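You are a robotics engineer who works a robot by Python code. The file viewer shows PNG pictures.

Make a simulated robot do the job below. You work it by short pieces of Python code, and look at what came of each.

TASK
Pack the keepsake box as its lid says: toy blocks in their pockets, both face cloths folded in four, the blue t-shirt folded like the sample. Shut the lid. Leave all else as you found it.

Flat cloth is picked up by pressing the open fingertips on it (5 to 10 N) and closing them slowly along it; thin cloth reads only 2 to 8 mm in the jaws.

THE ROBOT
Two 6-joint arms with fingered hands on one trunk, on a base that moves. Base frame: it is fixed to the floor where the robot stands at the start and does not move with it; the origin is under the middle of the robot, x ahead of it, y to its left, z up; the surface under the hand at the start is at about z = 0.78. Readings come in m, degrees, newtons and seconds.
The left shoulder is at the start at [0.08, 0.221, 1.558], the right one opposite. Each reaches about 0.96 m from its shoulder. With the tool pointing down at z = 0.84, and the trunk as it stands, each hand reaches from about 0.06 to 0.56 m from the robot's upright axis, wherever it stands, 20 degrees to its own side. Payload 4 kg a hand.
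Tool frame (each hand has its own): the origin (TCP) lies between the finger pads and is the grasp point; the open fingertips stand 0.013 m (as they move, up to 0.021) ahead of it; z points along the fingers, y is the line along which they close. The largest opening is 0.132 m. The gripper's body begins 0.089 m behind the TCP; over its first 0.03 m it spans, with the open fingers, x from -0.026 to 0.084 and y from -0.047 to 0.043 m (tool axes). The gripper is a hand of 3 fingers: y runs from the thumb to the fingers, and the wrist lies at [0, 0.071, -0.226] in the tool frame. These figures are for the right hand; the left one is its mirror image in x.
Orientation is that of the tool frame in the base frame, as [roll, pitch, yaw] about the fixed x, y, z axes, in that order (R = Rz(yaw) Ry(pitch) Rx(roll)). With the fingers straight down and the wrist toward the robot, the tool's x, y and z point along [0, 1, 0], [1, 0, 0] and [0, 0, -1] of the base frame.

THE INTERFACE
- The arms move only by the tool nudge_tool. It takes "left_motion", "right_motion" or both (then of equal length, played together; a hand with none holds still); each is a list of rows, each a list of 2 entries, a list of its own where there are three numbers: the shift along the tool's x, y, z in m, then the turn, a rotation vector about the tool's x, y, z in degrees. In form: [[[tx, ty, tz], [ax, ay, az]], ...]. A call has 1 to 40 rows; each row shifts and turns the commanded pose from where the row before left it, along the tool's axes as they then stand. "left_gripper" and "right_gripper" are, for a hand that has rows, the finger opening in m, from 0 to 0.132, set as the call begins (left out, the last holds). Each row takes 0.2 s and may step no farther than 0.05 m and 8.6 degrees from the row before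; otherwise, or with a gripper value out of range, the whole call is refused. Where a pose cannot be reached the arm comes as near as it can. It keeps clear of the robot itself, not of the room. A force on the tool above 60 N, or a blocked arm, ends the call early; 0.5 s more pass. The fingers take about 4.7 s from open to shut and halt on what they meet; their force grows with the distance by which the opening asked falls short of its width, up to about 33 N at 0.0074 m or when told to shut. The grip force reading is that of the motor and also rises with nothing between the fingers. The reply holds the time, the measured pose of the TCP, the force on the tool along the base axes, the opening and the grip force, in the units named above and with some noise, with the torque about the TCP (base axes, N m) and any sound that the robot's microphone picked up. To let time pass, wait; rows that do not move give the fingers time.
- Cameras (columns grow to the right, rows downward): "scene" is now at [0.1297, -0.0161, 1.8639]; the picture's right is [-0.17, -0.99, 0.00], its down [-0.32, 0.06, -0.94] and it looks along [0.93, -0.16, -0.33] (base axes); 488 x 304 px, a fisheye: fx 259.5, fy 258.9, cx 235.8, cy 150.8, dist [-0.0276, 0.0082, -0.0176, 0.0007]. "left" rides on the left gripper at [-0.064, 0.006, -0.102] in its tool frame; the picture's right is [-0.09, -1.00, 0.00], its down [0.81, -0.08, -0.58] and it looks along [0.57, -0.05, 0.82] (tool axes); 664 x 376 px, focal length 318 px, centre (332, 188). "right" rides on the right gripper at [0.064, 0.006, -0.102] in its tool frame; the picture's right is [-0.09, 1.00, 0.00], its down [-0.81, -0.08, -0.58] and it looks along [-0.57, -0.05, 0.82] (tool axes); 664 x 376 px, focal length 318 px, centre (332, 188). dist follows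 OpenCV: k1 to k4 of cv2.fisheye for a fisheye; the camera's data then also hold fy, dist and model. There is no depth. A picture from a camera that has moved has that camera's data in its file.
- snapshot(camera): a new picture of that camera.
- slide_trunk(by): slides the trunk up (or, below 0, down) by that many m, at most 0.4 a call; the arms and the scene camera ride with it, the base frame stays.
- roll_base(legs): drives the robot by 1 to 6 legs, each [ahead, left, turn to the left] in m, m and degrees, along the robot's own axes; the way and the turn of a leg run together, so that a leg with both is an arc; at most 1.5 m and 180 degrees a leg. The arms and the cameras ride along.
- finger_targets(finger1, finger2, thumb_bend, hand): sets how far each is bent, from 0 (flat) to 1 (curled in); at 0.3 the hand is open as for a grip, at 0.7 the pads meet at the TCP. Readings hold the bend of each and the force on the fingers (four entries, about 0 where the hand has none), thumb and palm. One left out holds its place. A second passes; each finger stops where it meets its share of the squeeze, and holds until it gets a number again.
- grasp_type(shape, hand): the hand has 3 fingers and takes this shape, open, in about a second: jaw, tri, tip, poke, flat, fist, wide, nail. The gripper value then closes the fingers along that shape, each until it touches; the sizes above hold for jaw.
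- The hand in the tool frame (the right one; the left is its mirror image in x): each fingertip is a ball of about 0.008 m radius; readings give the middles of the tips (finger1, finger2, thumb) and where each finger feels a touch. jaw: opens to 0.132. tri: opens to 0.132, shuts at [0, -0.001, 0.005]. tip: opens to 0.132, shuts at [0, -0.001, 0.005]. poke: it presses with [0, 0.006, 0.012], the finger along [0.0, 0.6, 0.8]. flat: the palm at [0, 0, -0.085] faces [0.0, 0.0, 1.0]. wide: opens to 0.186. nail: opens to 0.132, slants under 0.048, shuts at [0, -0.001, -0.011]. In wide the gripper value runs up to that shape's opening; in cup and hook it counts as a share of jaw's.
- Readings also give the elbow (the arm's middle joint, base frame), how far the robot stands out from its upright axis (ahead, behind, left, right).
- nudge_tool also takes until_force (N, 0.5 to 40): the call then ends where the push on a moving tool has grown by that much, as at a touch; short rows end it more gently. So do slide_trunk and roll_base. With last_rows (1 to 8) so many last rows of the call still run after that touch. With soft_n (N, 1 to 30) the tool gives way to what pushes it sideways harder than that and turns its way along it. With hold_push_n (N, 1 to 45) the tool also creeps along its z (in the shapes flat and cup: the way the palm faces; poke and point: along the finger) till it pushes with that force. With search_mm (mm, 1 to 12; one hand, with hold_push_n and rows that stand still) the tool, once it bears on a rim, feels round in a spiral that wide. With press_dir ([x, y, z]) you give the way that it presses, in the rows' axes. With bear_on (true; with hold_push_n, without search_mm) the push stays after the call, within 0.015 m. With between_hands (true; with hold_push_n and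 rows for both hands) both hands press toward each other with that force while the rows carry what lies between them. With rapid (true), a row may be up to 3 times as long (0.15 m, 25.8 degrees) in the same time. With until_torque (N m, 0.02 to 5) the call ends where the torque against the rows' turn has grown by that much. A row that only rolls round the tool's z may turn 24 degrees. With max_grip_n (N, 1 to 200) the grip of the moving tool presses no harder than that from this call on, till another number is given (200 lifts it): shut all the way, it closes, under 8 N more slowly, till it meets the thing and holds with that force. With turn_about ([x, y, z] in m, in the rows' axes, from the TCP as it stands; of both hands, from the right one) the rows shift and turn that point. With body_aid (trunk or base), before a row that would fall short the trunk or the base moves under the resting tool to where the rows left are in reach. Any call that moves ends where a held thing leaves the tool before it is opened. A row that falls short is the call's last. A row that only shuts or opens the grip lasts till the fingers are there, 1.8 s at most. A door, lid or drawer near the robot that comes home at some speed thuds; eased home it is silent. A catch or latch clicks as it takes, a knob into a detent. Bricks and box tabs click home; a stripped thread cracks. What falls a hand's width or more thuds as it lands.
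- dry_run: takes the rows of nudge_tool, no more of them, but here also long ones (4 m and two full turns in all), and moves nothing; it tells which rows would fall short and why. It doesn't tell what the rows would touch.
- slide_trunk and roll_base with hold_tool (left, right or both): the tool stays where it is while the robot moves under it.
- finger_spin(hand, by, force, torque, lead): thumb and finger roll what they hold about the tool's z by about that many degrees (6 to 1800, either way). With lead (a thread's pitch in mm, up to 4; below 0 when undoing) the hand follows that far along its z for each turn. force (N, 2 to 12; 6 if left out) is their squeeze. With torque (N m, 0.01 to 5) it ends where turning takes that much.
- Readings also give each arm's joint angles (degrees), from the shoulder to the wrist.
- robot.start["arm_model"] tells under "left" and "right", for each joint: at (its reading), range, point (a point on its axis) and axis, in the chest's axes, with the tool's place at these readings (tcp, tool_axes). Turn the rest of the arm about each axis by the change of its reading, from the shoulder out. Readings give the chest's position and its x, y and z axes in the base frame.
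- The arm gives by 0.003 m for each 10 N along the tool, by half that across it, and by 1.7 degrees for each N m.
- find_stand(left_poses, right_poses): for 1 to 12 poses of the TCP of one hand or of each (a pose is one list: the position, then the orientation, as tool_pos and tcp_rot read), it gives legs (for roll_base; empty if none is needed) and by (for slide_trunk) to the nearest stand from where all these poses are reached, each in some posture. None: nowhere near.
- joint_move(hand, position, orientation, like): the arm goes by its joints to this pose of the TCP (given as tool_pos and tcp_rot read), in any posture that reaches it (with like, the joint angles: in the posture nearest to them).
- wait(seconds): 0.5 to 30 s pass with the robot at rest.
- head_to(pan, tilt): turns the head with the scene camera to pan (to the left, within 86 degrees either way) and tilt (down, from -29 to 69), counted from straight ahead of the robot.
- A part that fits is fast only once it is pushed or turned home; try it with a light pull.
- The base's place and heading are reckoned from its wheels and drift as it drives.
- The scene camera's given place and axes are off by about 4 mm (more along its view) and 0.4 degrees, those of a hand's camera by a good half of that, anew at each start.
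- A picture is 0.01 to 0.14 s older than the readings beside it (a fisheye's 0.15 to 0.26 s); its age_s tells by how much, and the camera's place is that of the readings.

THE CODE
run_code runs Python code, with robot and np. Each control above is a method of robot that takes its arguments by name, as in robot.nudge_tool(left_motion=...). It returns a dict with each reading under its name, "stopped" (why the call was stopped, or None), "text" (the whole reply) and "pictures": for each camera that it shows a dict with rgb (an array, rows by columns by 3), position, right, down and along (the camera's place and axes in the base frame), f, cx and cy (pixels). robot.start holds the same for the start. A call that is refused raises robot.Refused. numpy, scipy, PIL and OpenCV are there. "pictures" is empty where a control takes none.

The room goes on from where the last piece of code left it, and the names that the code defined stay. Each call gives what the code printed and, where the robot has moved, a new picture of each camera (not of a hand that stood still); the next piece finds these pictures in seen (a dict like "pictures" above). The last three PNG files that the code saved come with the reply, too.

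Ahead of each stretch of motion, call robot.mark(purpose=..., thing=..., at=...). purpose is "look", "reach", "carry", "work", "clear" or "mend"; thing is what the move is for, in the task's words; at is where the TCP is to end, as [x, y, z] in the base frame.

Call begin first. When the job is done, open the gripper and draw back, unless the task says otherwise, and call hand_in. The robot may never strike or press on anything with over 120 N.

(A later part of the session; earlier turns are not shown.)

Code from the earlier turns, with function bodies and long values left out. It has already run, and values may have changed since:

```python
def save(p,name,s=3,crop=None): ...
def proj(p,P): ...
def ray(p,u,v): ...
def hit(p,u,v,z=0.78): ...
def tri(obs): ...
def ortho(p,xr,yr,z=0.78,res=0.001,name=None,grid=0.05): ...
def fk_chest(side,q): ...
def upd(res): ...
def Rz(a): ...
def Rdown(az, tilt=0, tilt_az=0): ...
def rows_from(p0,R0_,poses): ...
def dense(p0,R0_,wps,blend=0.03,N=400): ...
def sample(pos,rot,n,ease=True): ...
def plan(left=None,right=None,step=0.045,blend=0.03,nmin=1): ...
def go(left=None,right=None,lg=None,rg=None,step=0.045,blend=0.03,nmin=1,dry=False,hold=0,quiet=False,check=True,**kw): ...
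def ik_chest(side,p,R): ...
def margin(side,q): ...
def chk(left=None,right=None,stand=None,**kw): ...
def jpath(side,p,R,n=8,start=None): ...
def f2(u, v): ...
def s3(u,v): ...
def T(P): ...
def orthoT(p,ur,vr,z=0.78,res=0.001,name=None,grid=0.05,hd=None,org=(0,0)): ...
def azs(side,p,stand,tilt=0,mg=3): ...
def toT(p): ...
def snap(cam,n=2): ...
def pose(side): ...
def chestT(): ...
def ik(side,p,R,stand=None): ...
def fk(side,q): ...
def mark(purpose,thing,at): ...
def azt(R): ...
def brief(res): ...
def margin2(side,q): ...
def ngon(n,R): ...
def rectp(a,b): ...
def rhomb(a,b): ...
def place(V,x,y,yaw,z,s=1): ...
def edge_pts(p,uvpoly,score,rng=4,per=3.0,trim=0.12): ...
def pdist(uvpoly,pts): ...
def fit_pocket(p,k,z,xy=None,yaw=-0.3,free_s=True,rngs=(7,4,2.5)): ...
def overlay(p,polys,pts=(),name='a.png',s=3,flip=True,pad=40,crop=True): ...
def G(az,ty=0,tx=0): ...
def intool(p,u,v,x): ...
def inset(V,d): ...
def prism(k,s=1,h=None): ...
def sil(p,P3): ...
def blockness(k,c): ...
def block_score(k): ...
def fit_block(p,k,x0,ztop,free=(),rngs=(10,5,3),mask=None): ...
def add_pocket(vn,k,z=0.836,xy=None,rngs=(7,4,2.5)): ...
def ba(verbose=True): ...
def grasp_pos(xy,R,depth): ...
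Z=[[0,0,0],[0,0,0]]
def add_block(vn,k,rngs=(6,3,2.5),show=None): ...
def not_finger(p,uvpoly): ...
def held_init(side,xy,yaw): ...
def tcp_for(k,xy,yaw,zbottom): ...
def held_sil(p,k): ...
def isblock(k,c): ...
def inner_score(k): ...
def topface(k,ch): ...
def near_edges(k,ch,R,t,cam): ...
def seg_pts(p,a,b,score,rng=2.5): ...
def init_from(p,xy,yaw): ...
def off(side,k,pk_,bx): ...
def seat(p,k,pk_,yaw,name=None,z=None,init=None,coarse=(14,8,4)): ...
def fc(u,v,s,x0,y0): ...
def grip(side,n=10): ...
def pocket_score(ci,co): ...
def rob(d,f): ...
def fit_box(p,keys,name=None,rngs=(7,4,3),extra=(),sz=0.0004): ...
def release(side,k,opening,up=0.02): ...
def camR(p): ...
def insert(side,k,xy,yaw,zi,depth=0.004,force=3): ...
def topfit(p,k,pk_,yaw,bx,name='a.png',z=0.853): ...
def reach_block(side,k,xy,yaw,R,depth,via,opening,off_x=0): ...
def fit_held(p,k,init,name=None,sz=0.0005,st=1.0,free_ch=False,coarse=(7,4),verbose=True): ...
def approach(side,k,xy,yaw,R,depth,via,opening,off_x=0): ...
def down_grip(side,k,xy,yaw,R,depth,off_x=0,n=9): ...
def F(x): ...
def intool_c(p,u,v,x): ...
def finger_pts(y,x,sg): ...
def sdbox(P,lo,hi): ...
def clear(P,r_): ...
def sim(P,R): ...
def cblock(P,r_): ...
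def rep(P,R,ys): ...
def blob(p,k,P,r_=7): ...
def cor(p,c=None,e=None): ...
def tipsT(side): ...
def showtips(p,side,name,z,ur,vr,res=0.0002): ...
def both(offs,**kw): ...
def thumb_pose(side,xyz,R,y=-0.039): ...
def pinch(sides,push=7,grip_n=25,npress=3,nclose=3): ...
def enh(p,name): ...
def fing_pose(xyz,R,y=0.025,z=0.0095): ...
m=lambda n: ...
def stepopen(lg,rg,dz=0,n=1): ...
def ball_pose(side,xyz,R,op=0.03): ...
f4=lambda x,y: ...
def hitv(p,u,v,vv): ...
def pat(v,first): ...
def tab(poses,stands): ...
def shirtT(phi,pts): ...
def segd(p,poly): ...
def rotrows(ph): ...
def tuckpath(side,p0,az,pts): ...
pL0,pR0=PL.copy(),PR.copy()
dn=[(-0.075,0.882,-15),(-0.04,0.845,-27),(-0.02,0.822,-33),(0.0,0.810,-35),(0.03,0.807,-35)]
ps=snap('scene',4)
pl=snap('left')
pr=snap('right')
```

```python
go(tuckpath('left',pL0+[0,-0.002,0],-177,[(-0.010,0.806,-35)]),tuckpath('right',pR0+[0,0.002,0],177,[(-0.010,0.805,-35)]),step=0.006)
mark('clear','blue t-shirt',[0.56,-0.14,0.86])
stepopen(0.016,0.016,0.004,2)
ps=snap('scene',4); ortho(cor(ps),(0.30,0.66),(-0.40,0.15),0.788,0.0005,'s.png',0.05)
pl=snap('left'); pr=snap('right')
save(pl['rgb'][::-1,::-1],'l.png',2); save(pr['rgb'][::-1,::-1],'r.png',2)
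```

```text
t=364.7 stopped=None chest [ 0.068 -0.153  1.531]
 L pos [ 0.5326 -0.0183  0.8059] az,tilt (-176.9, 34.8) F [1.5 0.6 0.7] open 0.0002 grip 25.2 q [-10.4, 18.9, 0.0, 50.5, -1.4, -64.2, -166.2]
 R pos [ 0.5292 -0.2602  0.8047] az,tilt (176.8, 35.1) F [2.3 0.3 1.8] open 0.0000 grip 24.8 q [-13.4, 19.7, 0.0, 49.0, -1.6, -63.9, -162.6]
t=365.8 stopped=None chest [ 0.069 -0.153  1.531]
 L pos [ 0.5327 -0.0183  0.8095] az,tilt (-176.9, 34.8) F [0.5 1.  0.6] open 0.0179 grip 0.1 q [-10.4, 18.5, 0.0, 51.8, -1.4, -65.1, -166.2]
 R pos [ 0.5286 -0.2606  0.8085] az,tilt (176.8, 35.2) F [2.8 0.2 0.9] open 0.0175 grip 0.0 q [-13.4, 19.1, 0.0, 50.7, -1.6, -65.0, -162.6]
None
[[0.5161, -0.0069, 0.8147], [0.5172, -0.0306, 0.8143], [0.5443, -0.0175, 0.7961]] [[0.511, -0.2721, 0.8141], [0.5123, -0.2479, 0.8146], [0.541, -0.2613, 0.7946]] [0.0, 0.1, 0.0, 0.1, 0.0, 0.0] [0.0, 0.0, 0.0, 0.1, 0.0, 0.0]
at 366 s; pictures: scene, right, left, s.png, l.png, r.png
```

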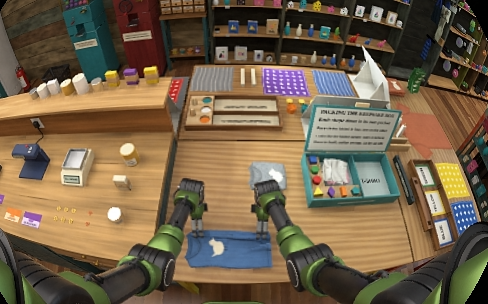

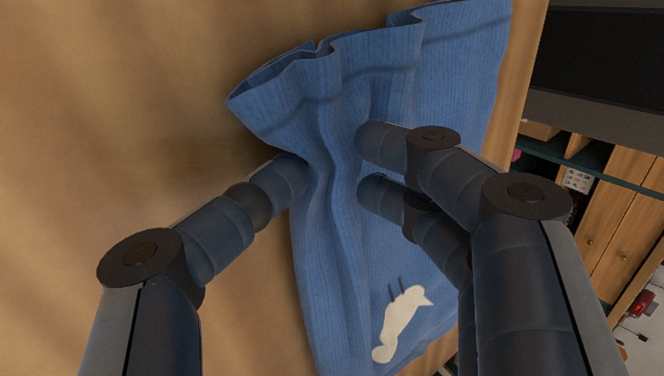

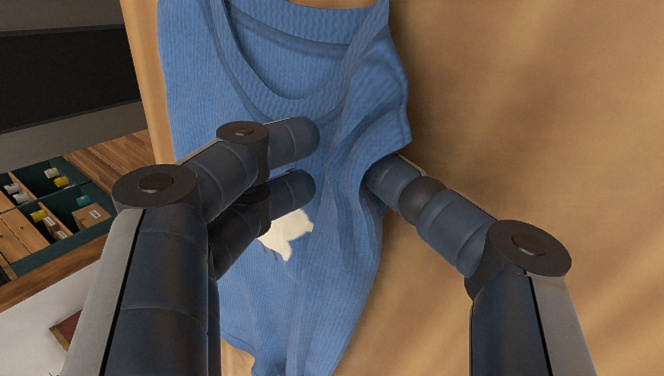

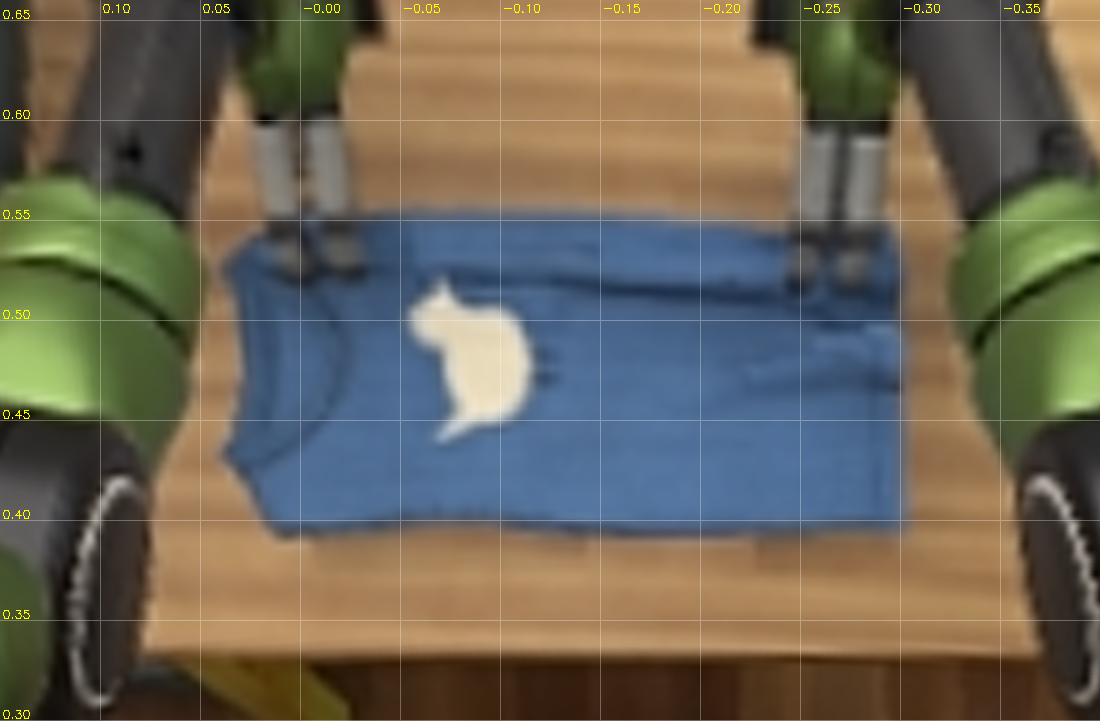

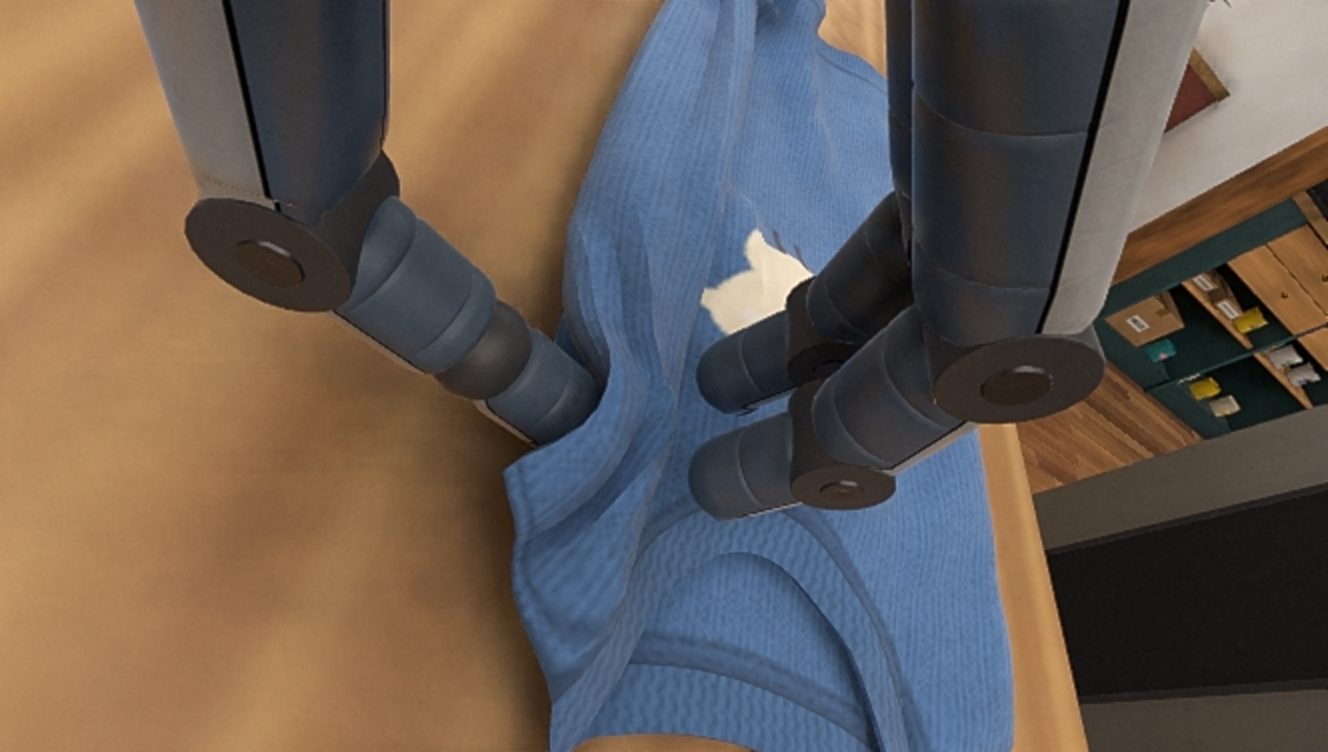

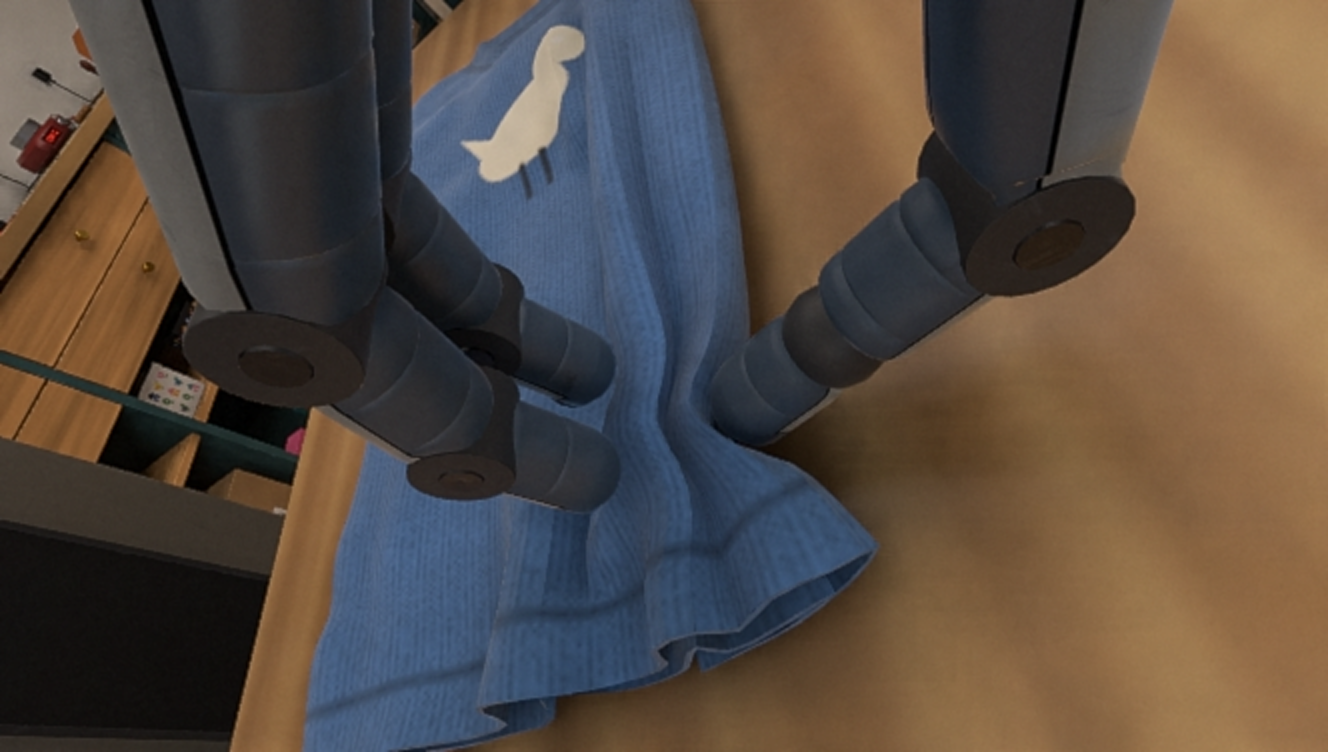

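```python
PL,_=pose('left'); PR,_=pose('right')
wl=[(PL+[0.022,0,0.012],G(-177,0,-35)),(PL+[0.035,0,0.045],G(-175,0,-28)),(PL+[0.04,0.01,0.10],G(-165,0,-15))]
wr=[(PR+[0.022,0,0.012],G(177,0,-35)),(PR+[0.035,0,0.045],G(175,0,-28)),(PR+[0.04,-0.01,0.10],G(165,0,-15))]
go(wl,wr,step=0.016,blend=0.012)
ps=snap('scene',4); ortho(cor(ps),(0.30,0.66),(-0.40,0.15),0.788,0.0005,'s.png',0.05)
pl=snap('left'); pr=snap('right')
save(pl['rgb'][::-1,::-1],'l.png',2); save(pr['rgb'][::-1,::-1],'r.png',2)
```

```text
t=368.5 stopped=None chest [ 0.067 -0.153  1.531]
 L pos [ 0.5723 -0.0078  0.9093] az,tilt (-165.4, 15.4) F [ 1.   0.4 -0.7] open 0.0175 grip 0.0 q [-10.6, 6.7, 0.0, 86.8, -10.7, -71.2, -153.4]
 R pos [ 0.5684 -0.2709  0.9087] az,tilt (165.0, 15.0) F [ 1.5 -0.7  0.1] open 0.0173 grip 0.0 q [-14.3, 6.7, 0.0, 86.8, -12.7, -71.7, -149.0]
at 368 s; pictures: scene, right, left, s.png, l.png, r.png
```

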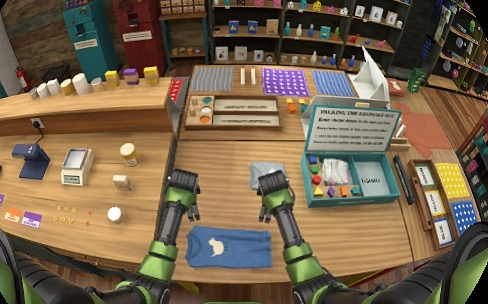

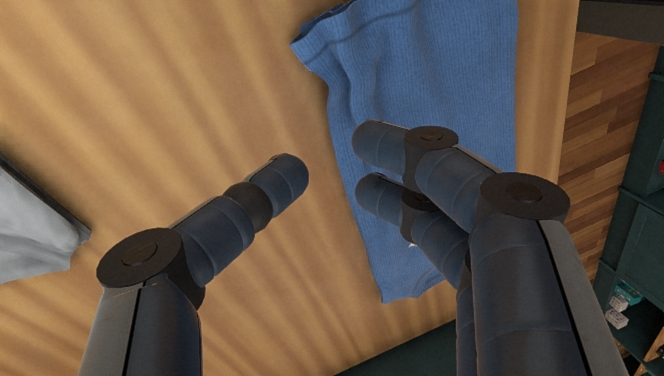

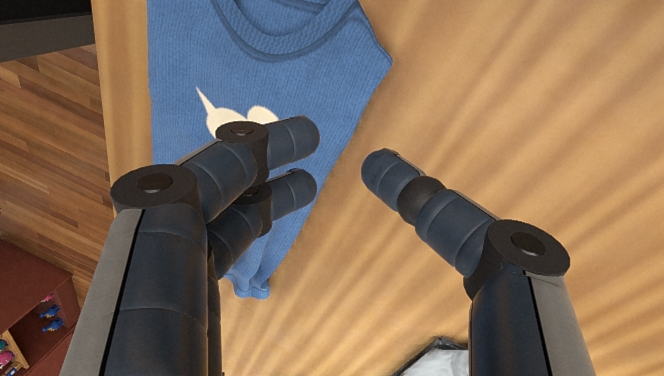

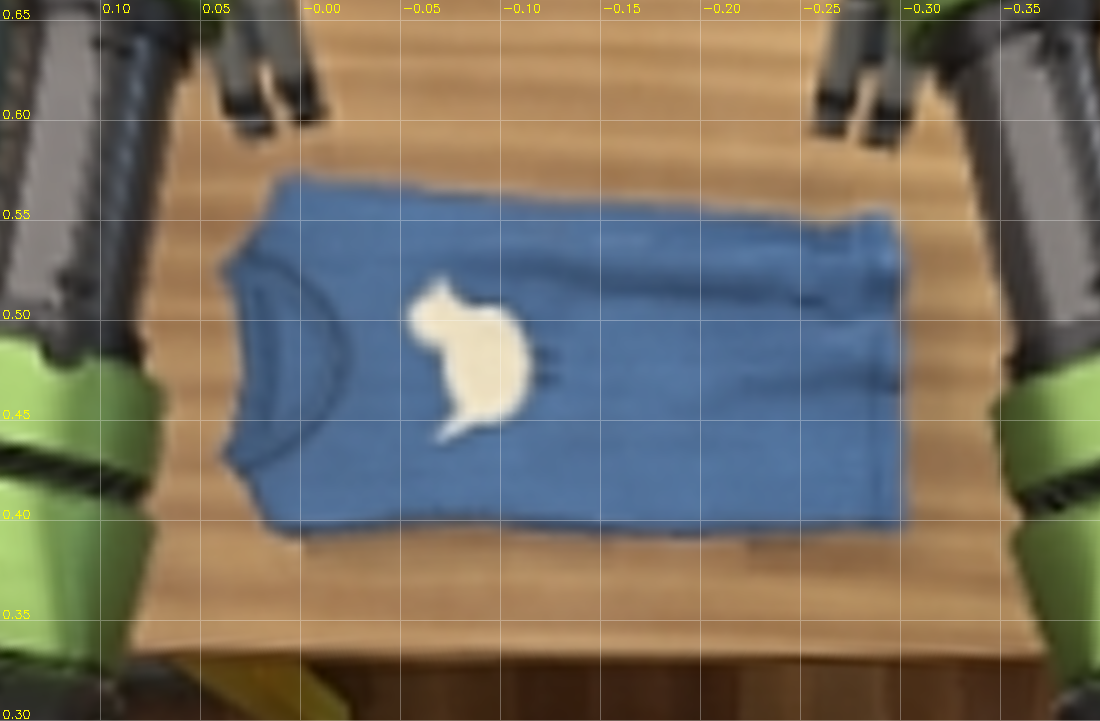

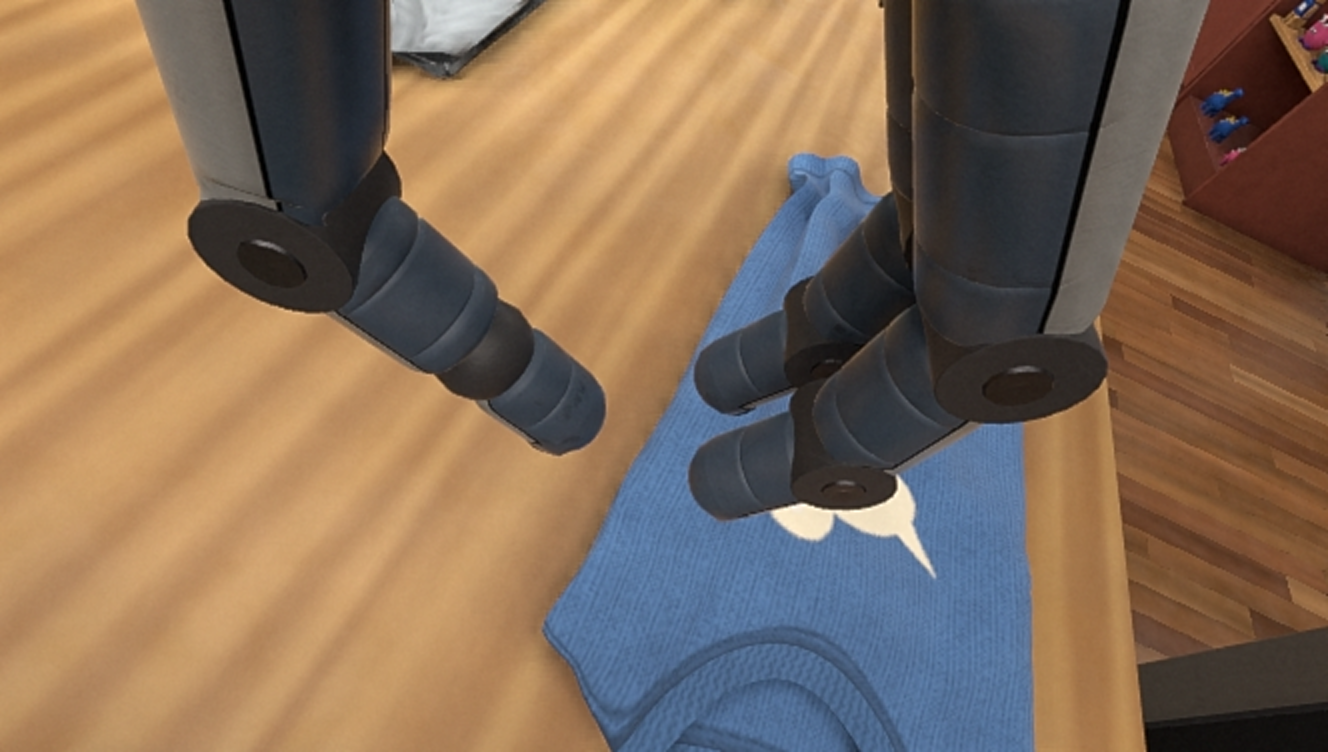

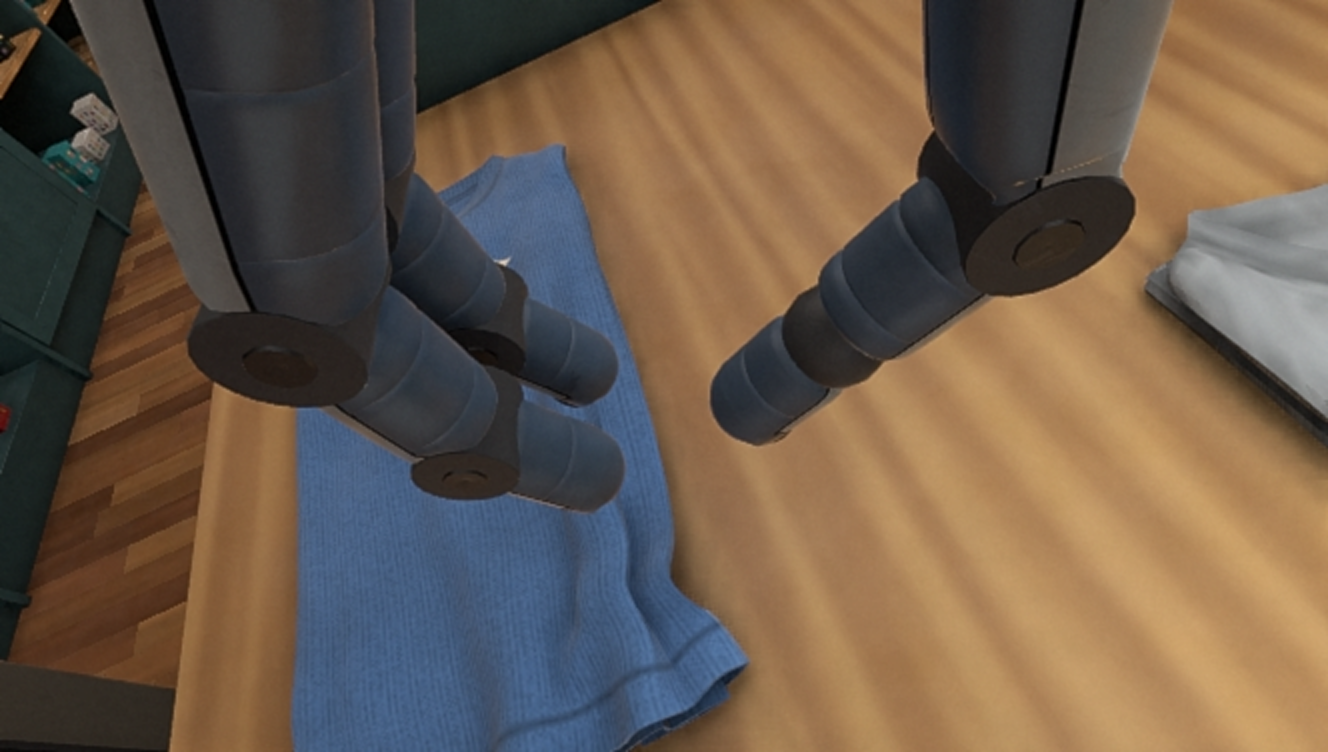

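```python
ortho(cor(pl),(0.34,0.64),(-0.34,0.08),0.788,0.0004,'l.png',0.02)
ortho(cor(pr),(0.34,0.64),(-0.34,0.08),0.788,0.0004,'r.png',0.02)
```

```text
at 368 s; pictures: l.png, r.png
```

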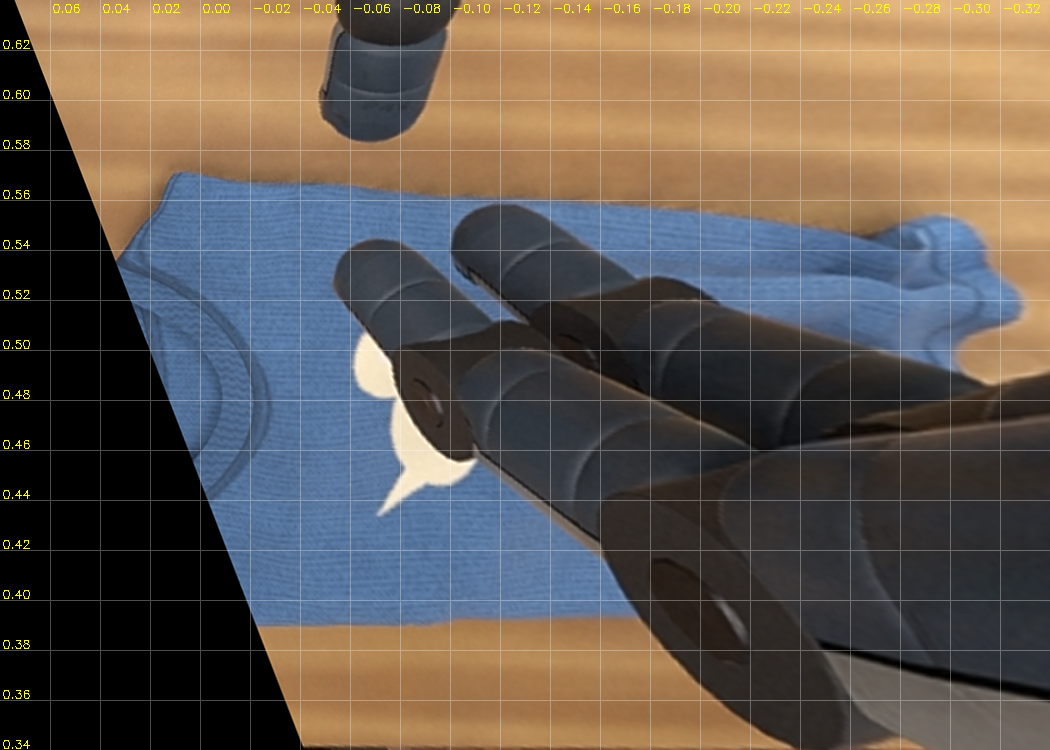

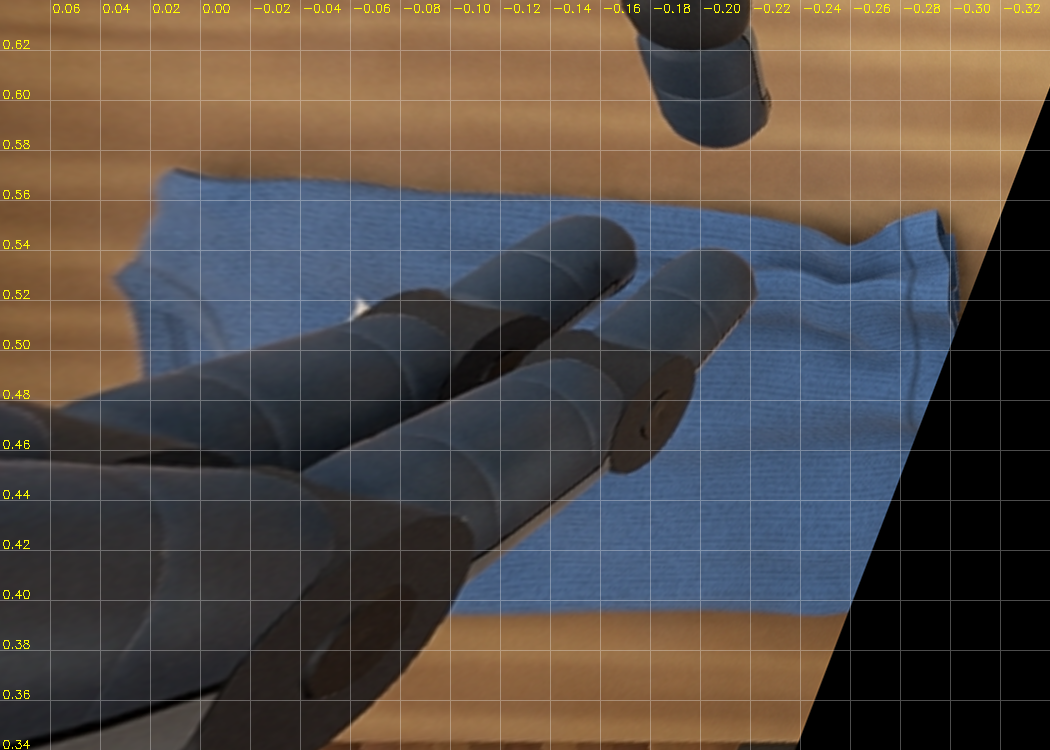

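```python
RL=G(-176,0,-8); RR=G(176,0,-8)
mark('reach','blue t-shirt',[0.545,-0.137,0.80])
go([(np.array([0.556,-0.012,0.84]),RL),(np.array([0.555,-0.012,0.806]),RL)],[(np.array([0.535,-0.264,0.84]),RR),(np.array([0.533,-0.264,0.806]),RR)],lg=0.025,rg=0.025,step=0.02,blend=0.015)
print(tipsT('left').round(4).tolist(),tipsT('right').round(4).tolist())
pl=snap('left'); pr=snap('right')
save(pl['rgb'][::-1,::-1],'l.png',2); save(pr['rgb'][::-1,::-1],'r.png',2)
```

```text
t=370.3 stopped=None chest [ 0.067 -0.153  1.531]
 L pos [ 0.5556 -0.012   0.8062] az,tilt (-175.9, 7.9) F [ 0.5 -0.7  0.8] open 0.0255 grip 0.1 q [-12.6, 2.9, 0.0, 73.3, -12.2, -45.8, -157.3]
 R pos [ 0.533  -0.2635  0.8062] az,tilt (176.0, 8.0) F [ 1.7 -1.  -0.1] open 0.0249 grip 0.0 q [-17.7, 0.5, 0.0, 76.1, -15.4, -47.4, -150.5]
[[0.5347, -0.0015, 0.8043], [0.5346, -0.0258, 0.8036], [0.5759, -0.0103, 0.7992]] [[0.5112, -0.2745, 0.8042], [0.5133, -0.2499, 0.8041], [0.5541, -0.2651, 0.7989]]
at 370 s; pictures: scene, right, left, l.png, r.png
```

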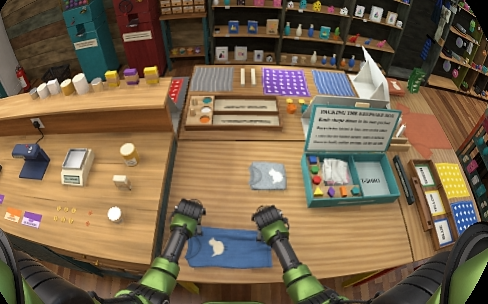

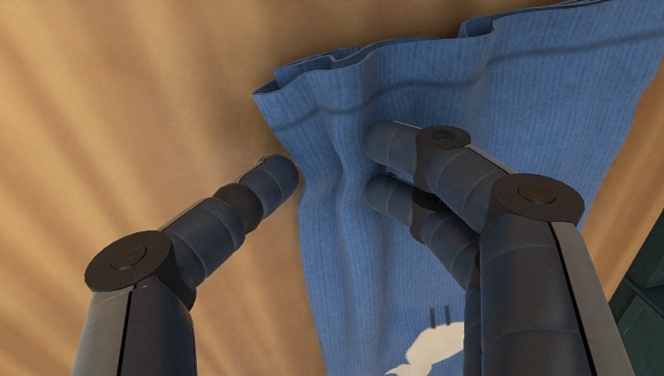

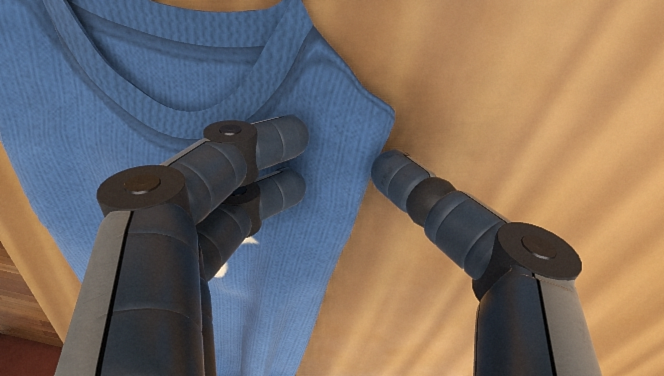

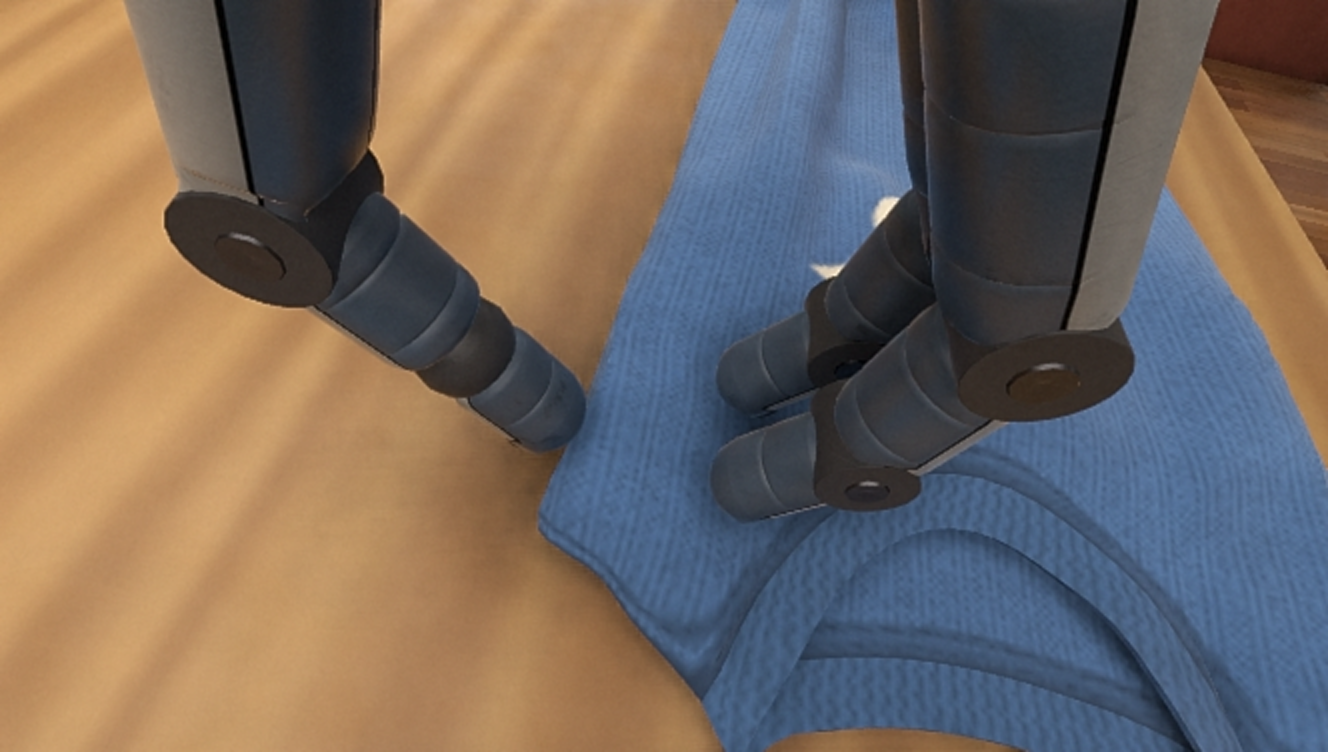

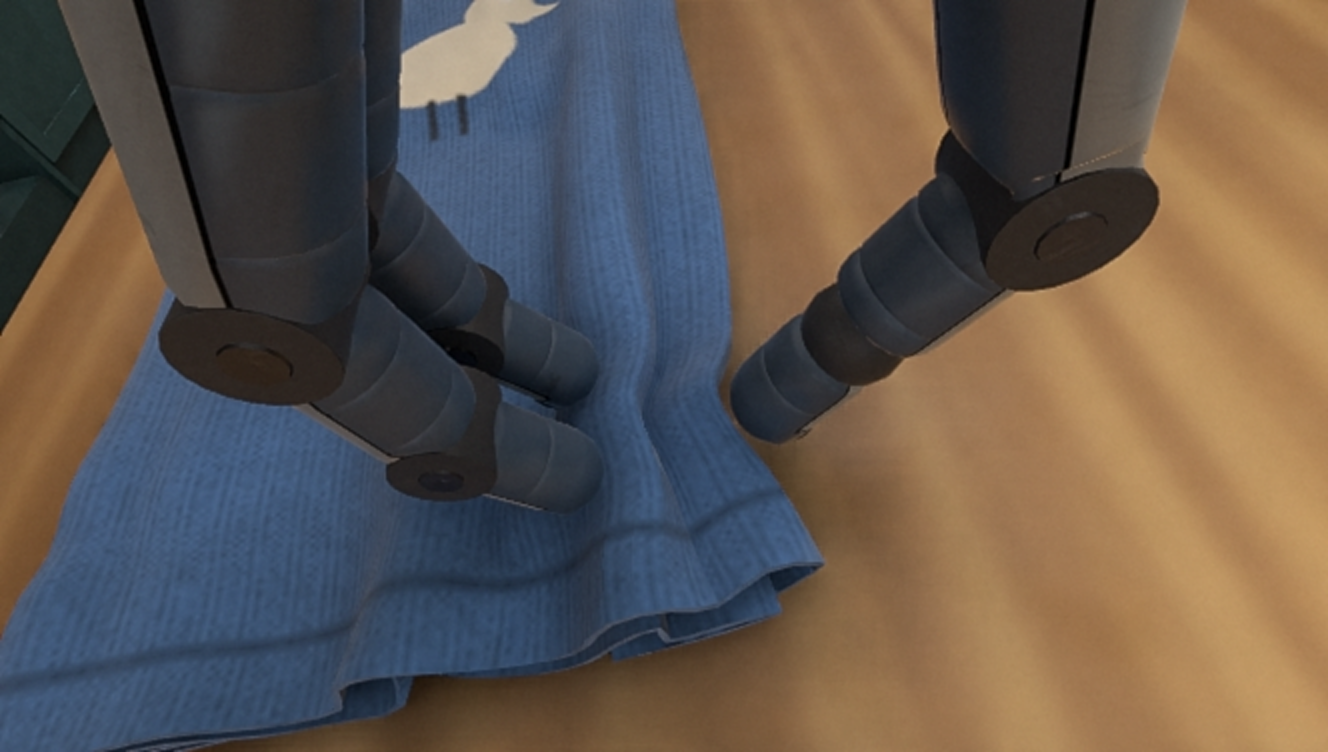

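```python
mark('work','blue t-shirt',[0.533,-0.137,0.80])
res=upd(robot.nudge_tool(left_motion=[Z]*3,right_motion=[Z]*3,hold_push_n=6)); brief(res)
print(tipsT('left').round(4).tolist(),tipsT('right').round(4).tolist())
m={}
for s in ('left','right'):
    P,R=pose(s); r=[[float(x) for x in R.inv().apply([-0.002,0,0])],[0,0,0]]
    m[s+'_motion']=[r]*4+[Z]*2
res=upd(robot.nudge_tool(**m,hold_push_n=6,max_grip_n=25,left_gripper=0,right_gripper=0)); brief(res)
print(tipsT('left').round(4).tolist(),tipsT('right').round(4).tolist())
pl=snap('left'); pr=snap('right')
save(pl['rgb'][::-1,::-1],'l.png',2); save(pr['rgb'][::-1,::-1],'r.png',2)
```

```text
t=371.4 stopped=None chest [ 0.067 -0.153  1.531]
 L pos [ 0.5552 -0.0119  0.8007] az,tilt (-175.9, 7.9) F [ 0.4 -0.7  0.6] open 0.0255 grip 0.0 q [-12.6, 3.2, 0.0, 72.0, -12.4, -44.7, -156.9]
 R pos [ 0.5328 -0.2635  0.7997] az,tilt (176.0, 7.9) F [ 1.3 -0.4  0.9] open 0.0249 grip 0.1 q [-17.8, 0.8, 0.0, 74.6, -15.7, -46.1, -150.0]
[[0.5344, -0.0014, 0.7988], [0.5342, -0.0256, 0.7981], [0.5755, -0.0101, 0.7937]] [[0.511, -0.2745, 0.7976], [0.5131, -0.2499, 0.7976], [0.5539, -0.265, 0.7924]]
t=373.3 stopped=None chest [ 0.066 -0.153  1.531]
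 L pos [ 0.5466 -0.013   0.7963] az,tilt (-175.9, 7.8) F [ 0.8 -0.7  4.6] open 0.0000 grip 24.9 q [-13.0, 2.2, 0.0, 72.2, -12.8, -44.0, -156.2]
 R pos [ 0.5239 -0.2631  0.7972] az,tilt (176.0, 7.9) F [-0.5 -0.5  6.6] open 0.0000 grip 25.1 q [-18.2, -0.2, 0.0, 75.1, -16.1, -45.9, -149.3]
[[0.5376, -0.0009, 0.7911], [0.5368, -0.0253, 0.7926], [0.5514, -0.0129, 0.7907]] [[0.5176, -0.2748, 0.7927], [0.5188, -0.2511, 0.7924], [0.5334, -0.2637, 0.7921]]
at 374 s; pictures: scene, right, left, l.png, r.png
```

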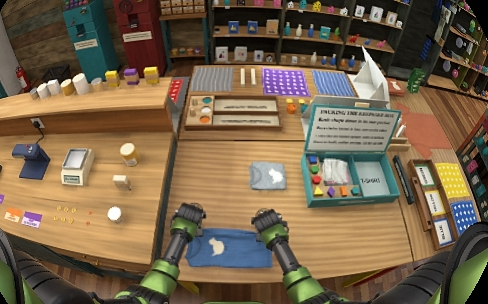

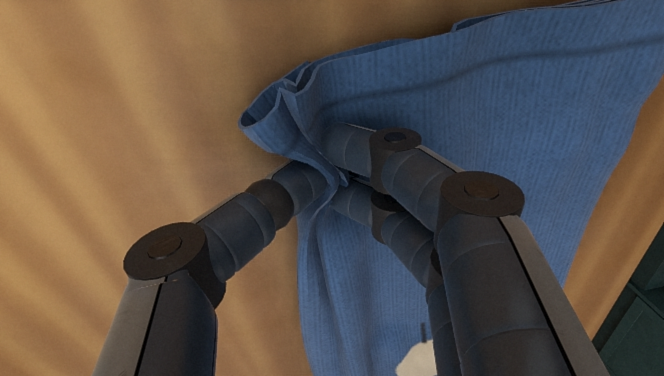

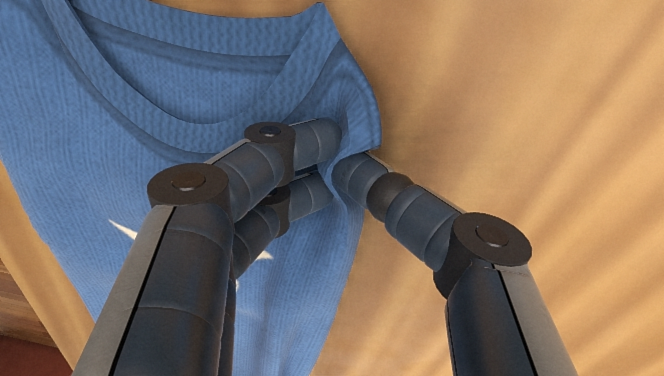

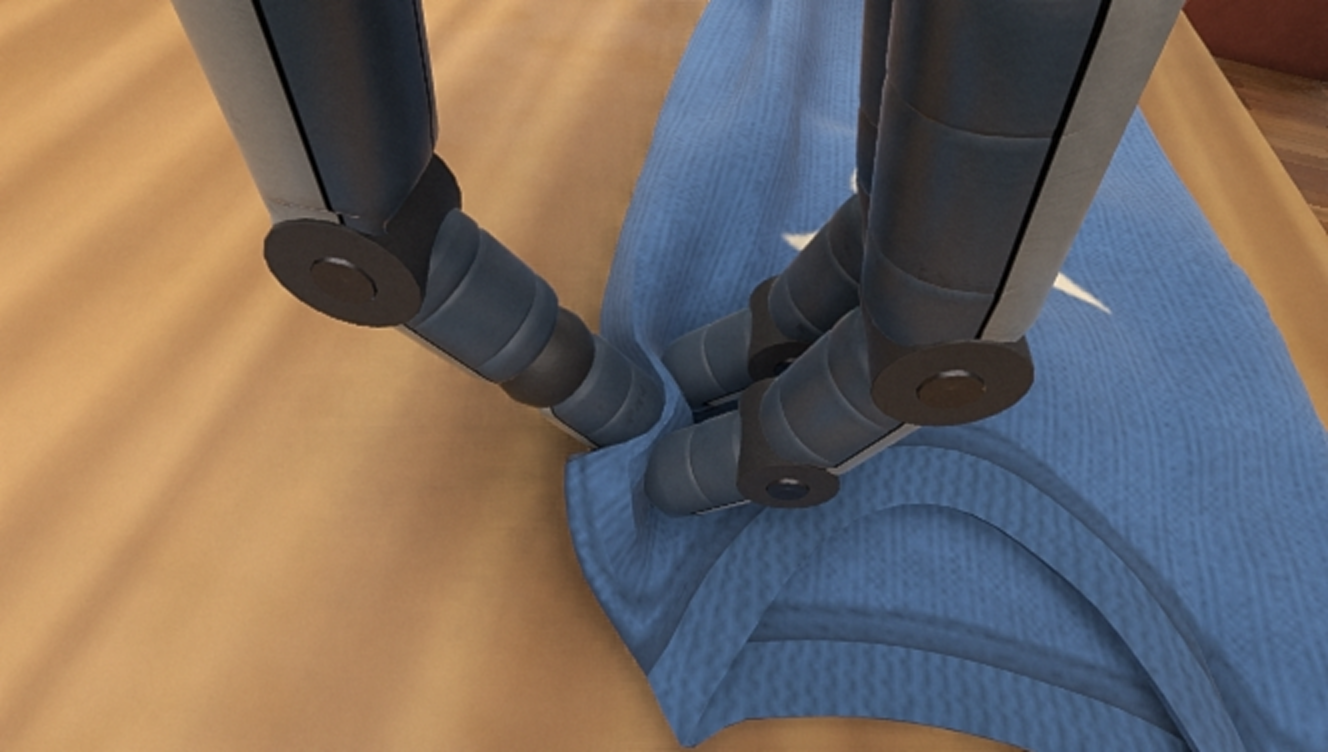

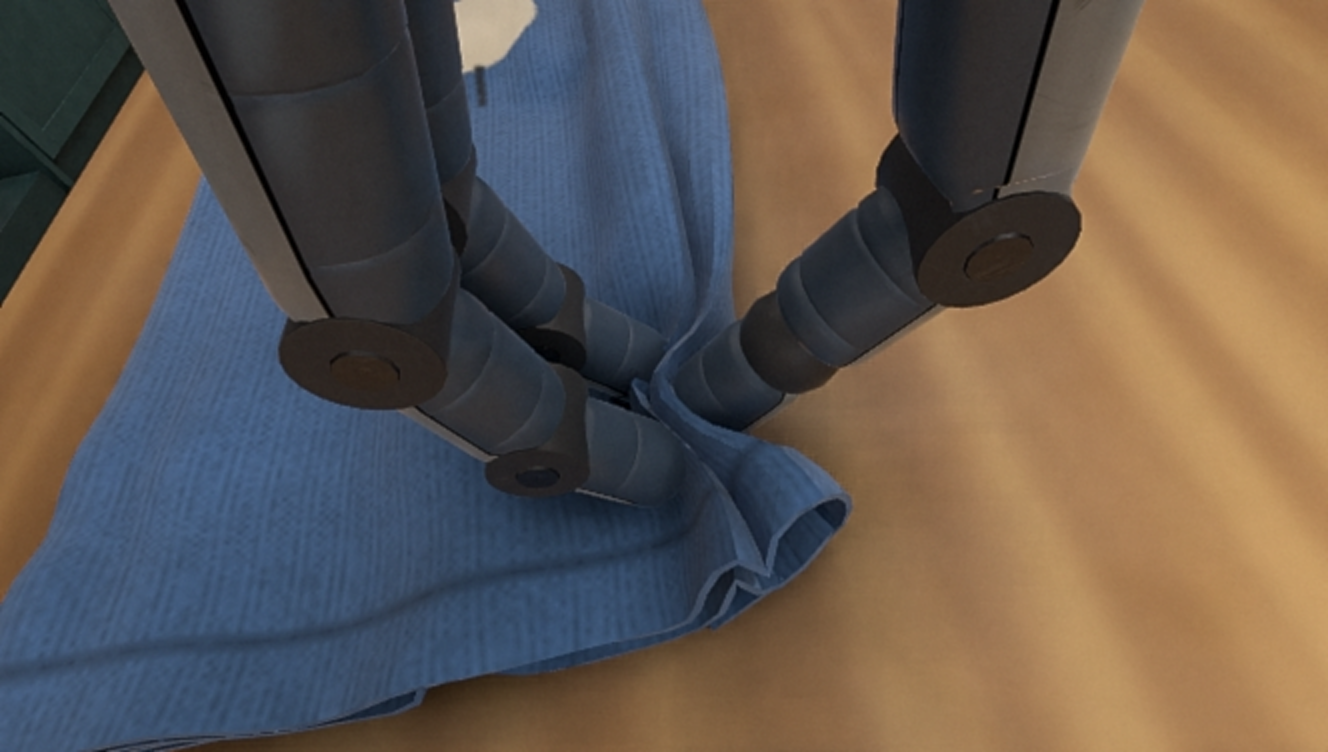

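```python
def path(v,az,pts): return [(np.array([u,v,z]),G(az,0,tx)) for u,z,tx in pts]
upL=[(0.535,0.835,-12),(0.50,0.885,-12),(0.445,0.918,-8),(0.395,0.925,-4),(0.365,0.92,-3)]
upR=[(0.515,0.83,-12),(0.487,0.872,-12),(0.445,0.90,-8),(0.405,0.908,-4),(0.379,0.905,-3)]
mark('work','blue t-shirt',[0.372,-0.138,0.91])
go(path(-0.013,-177,upL),path(-0.263,177,upR),step=0.018,blend=0.02)
ps=snap('scene',4); save(ps,'s.png',6,crop=(150,190,330,304))
pl=snap('left'); pr=snap('right')
save(pl['rgb'][::-1,::-1],'l.png',2); save(pr['rgb'][::-1,::-1],'r.png',2)
```

```text
t=377.2 stopped=None chest [ 0.065 -0.153  1.531]
 L pos [ 0.3637 -0.0134  0.918 ] az,tilt (-176.7, 3.2) F [ 0.2 -0.2 -0.3] open 0.0000 grip 24.4 q [-27.8, -30.8, 0.0, 120.0, -21.3, -58.4, -142.8]
 R pos [ 0.3784 -0.2626  0.9035] az,tilt (176.8, 3.3) F [ 1.2  0.1 -0.2] open 0.0000 grip 25.5 q [-32.9, -26.2, 0.0, 115.0, -24.0, -60.1, -137.0]
at 378 s; pictures: scene, right, left, s.png, l.png, r.png
```

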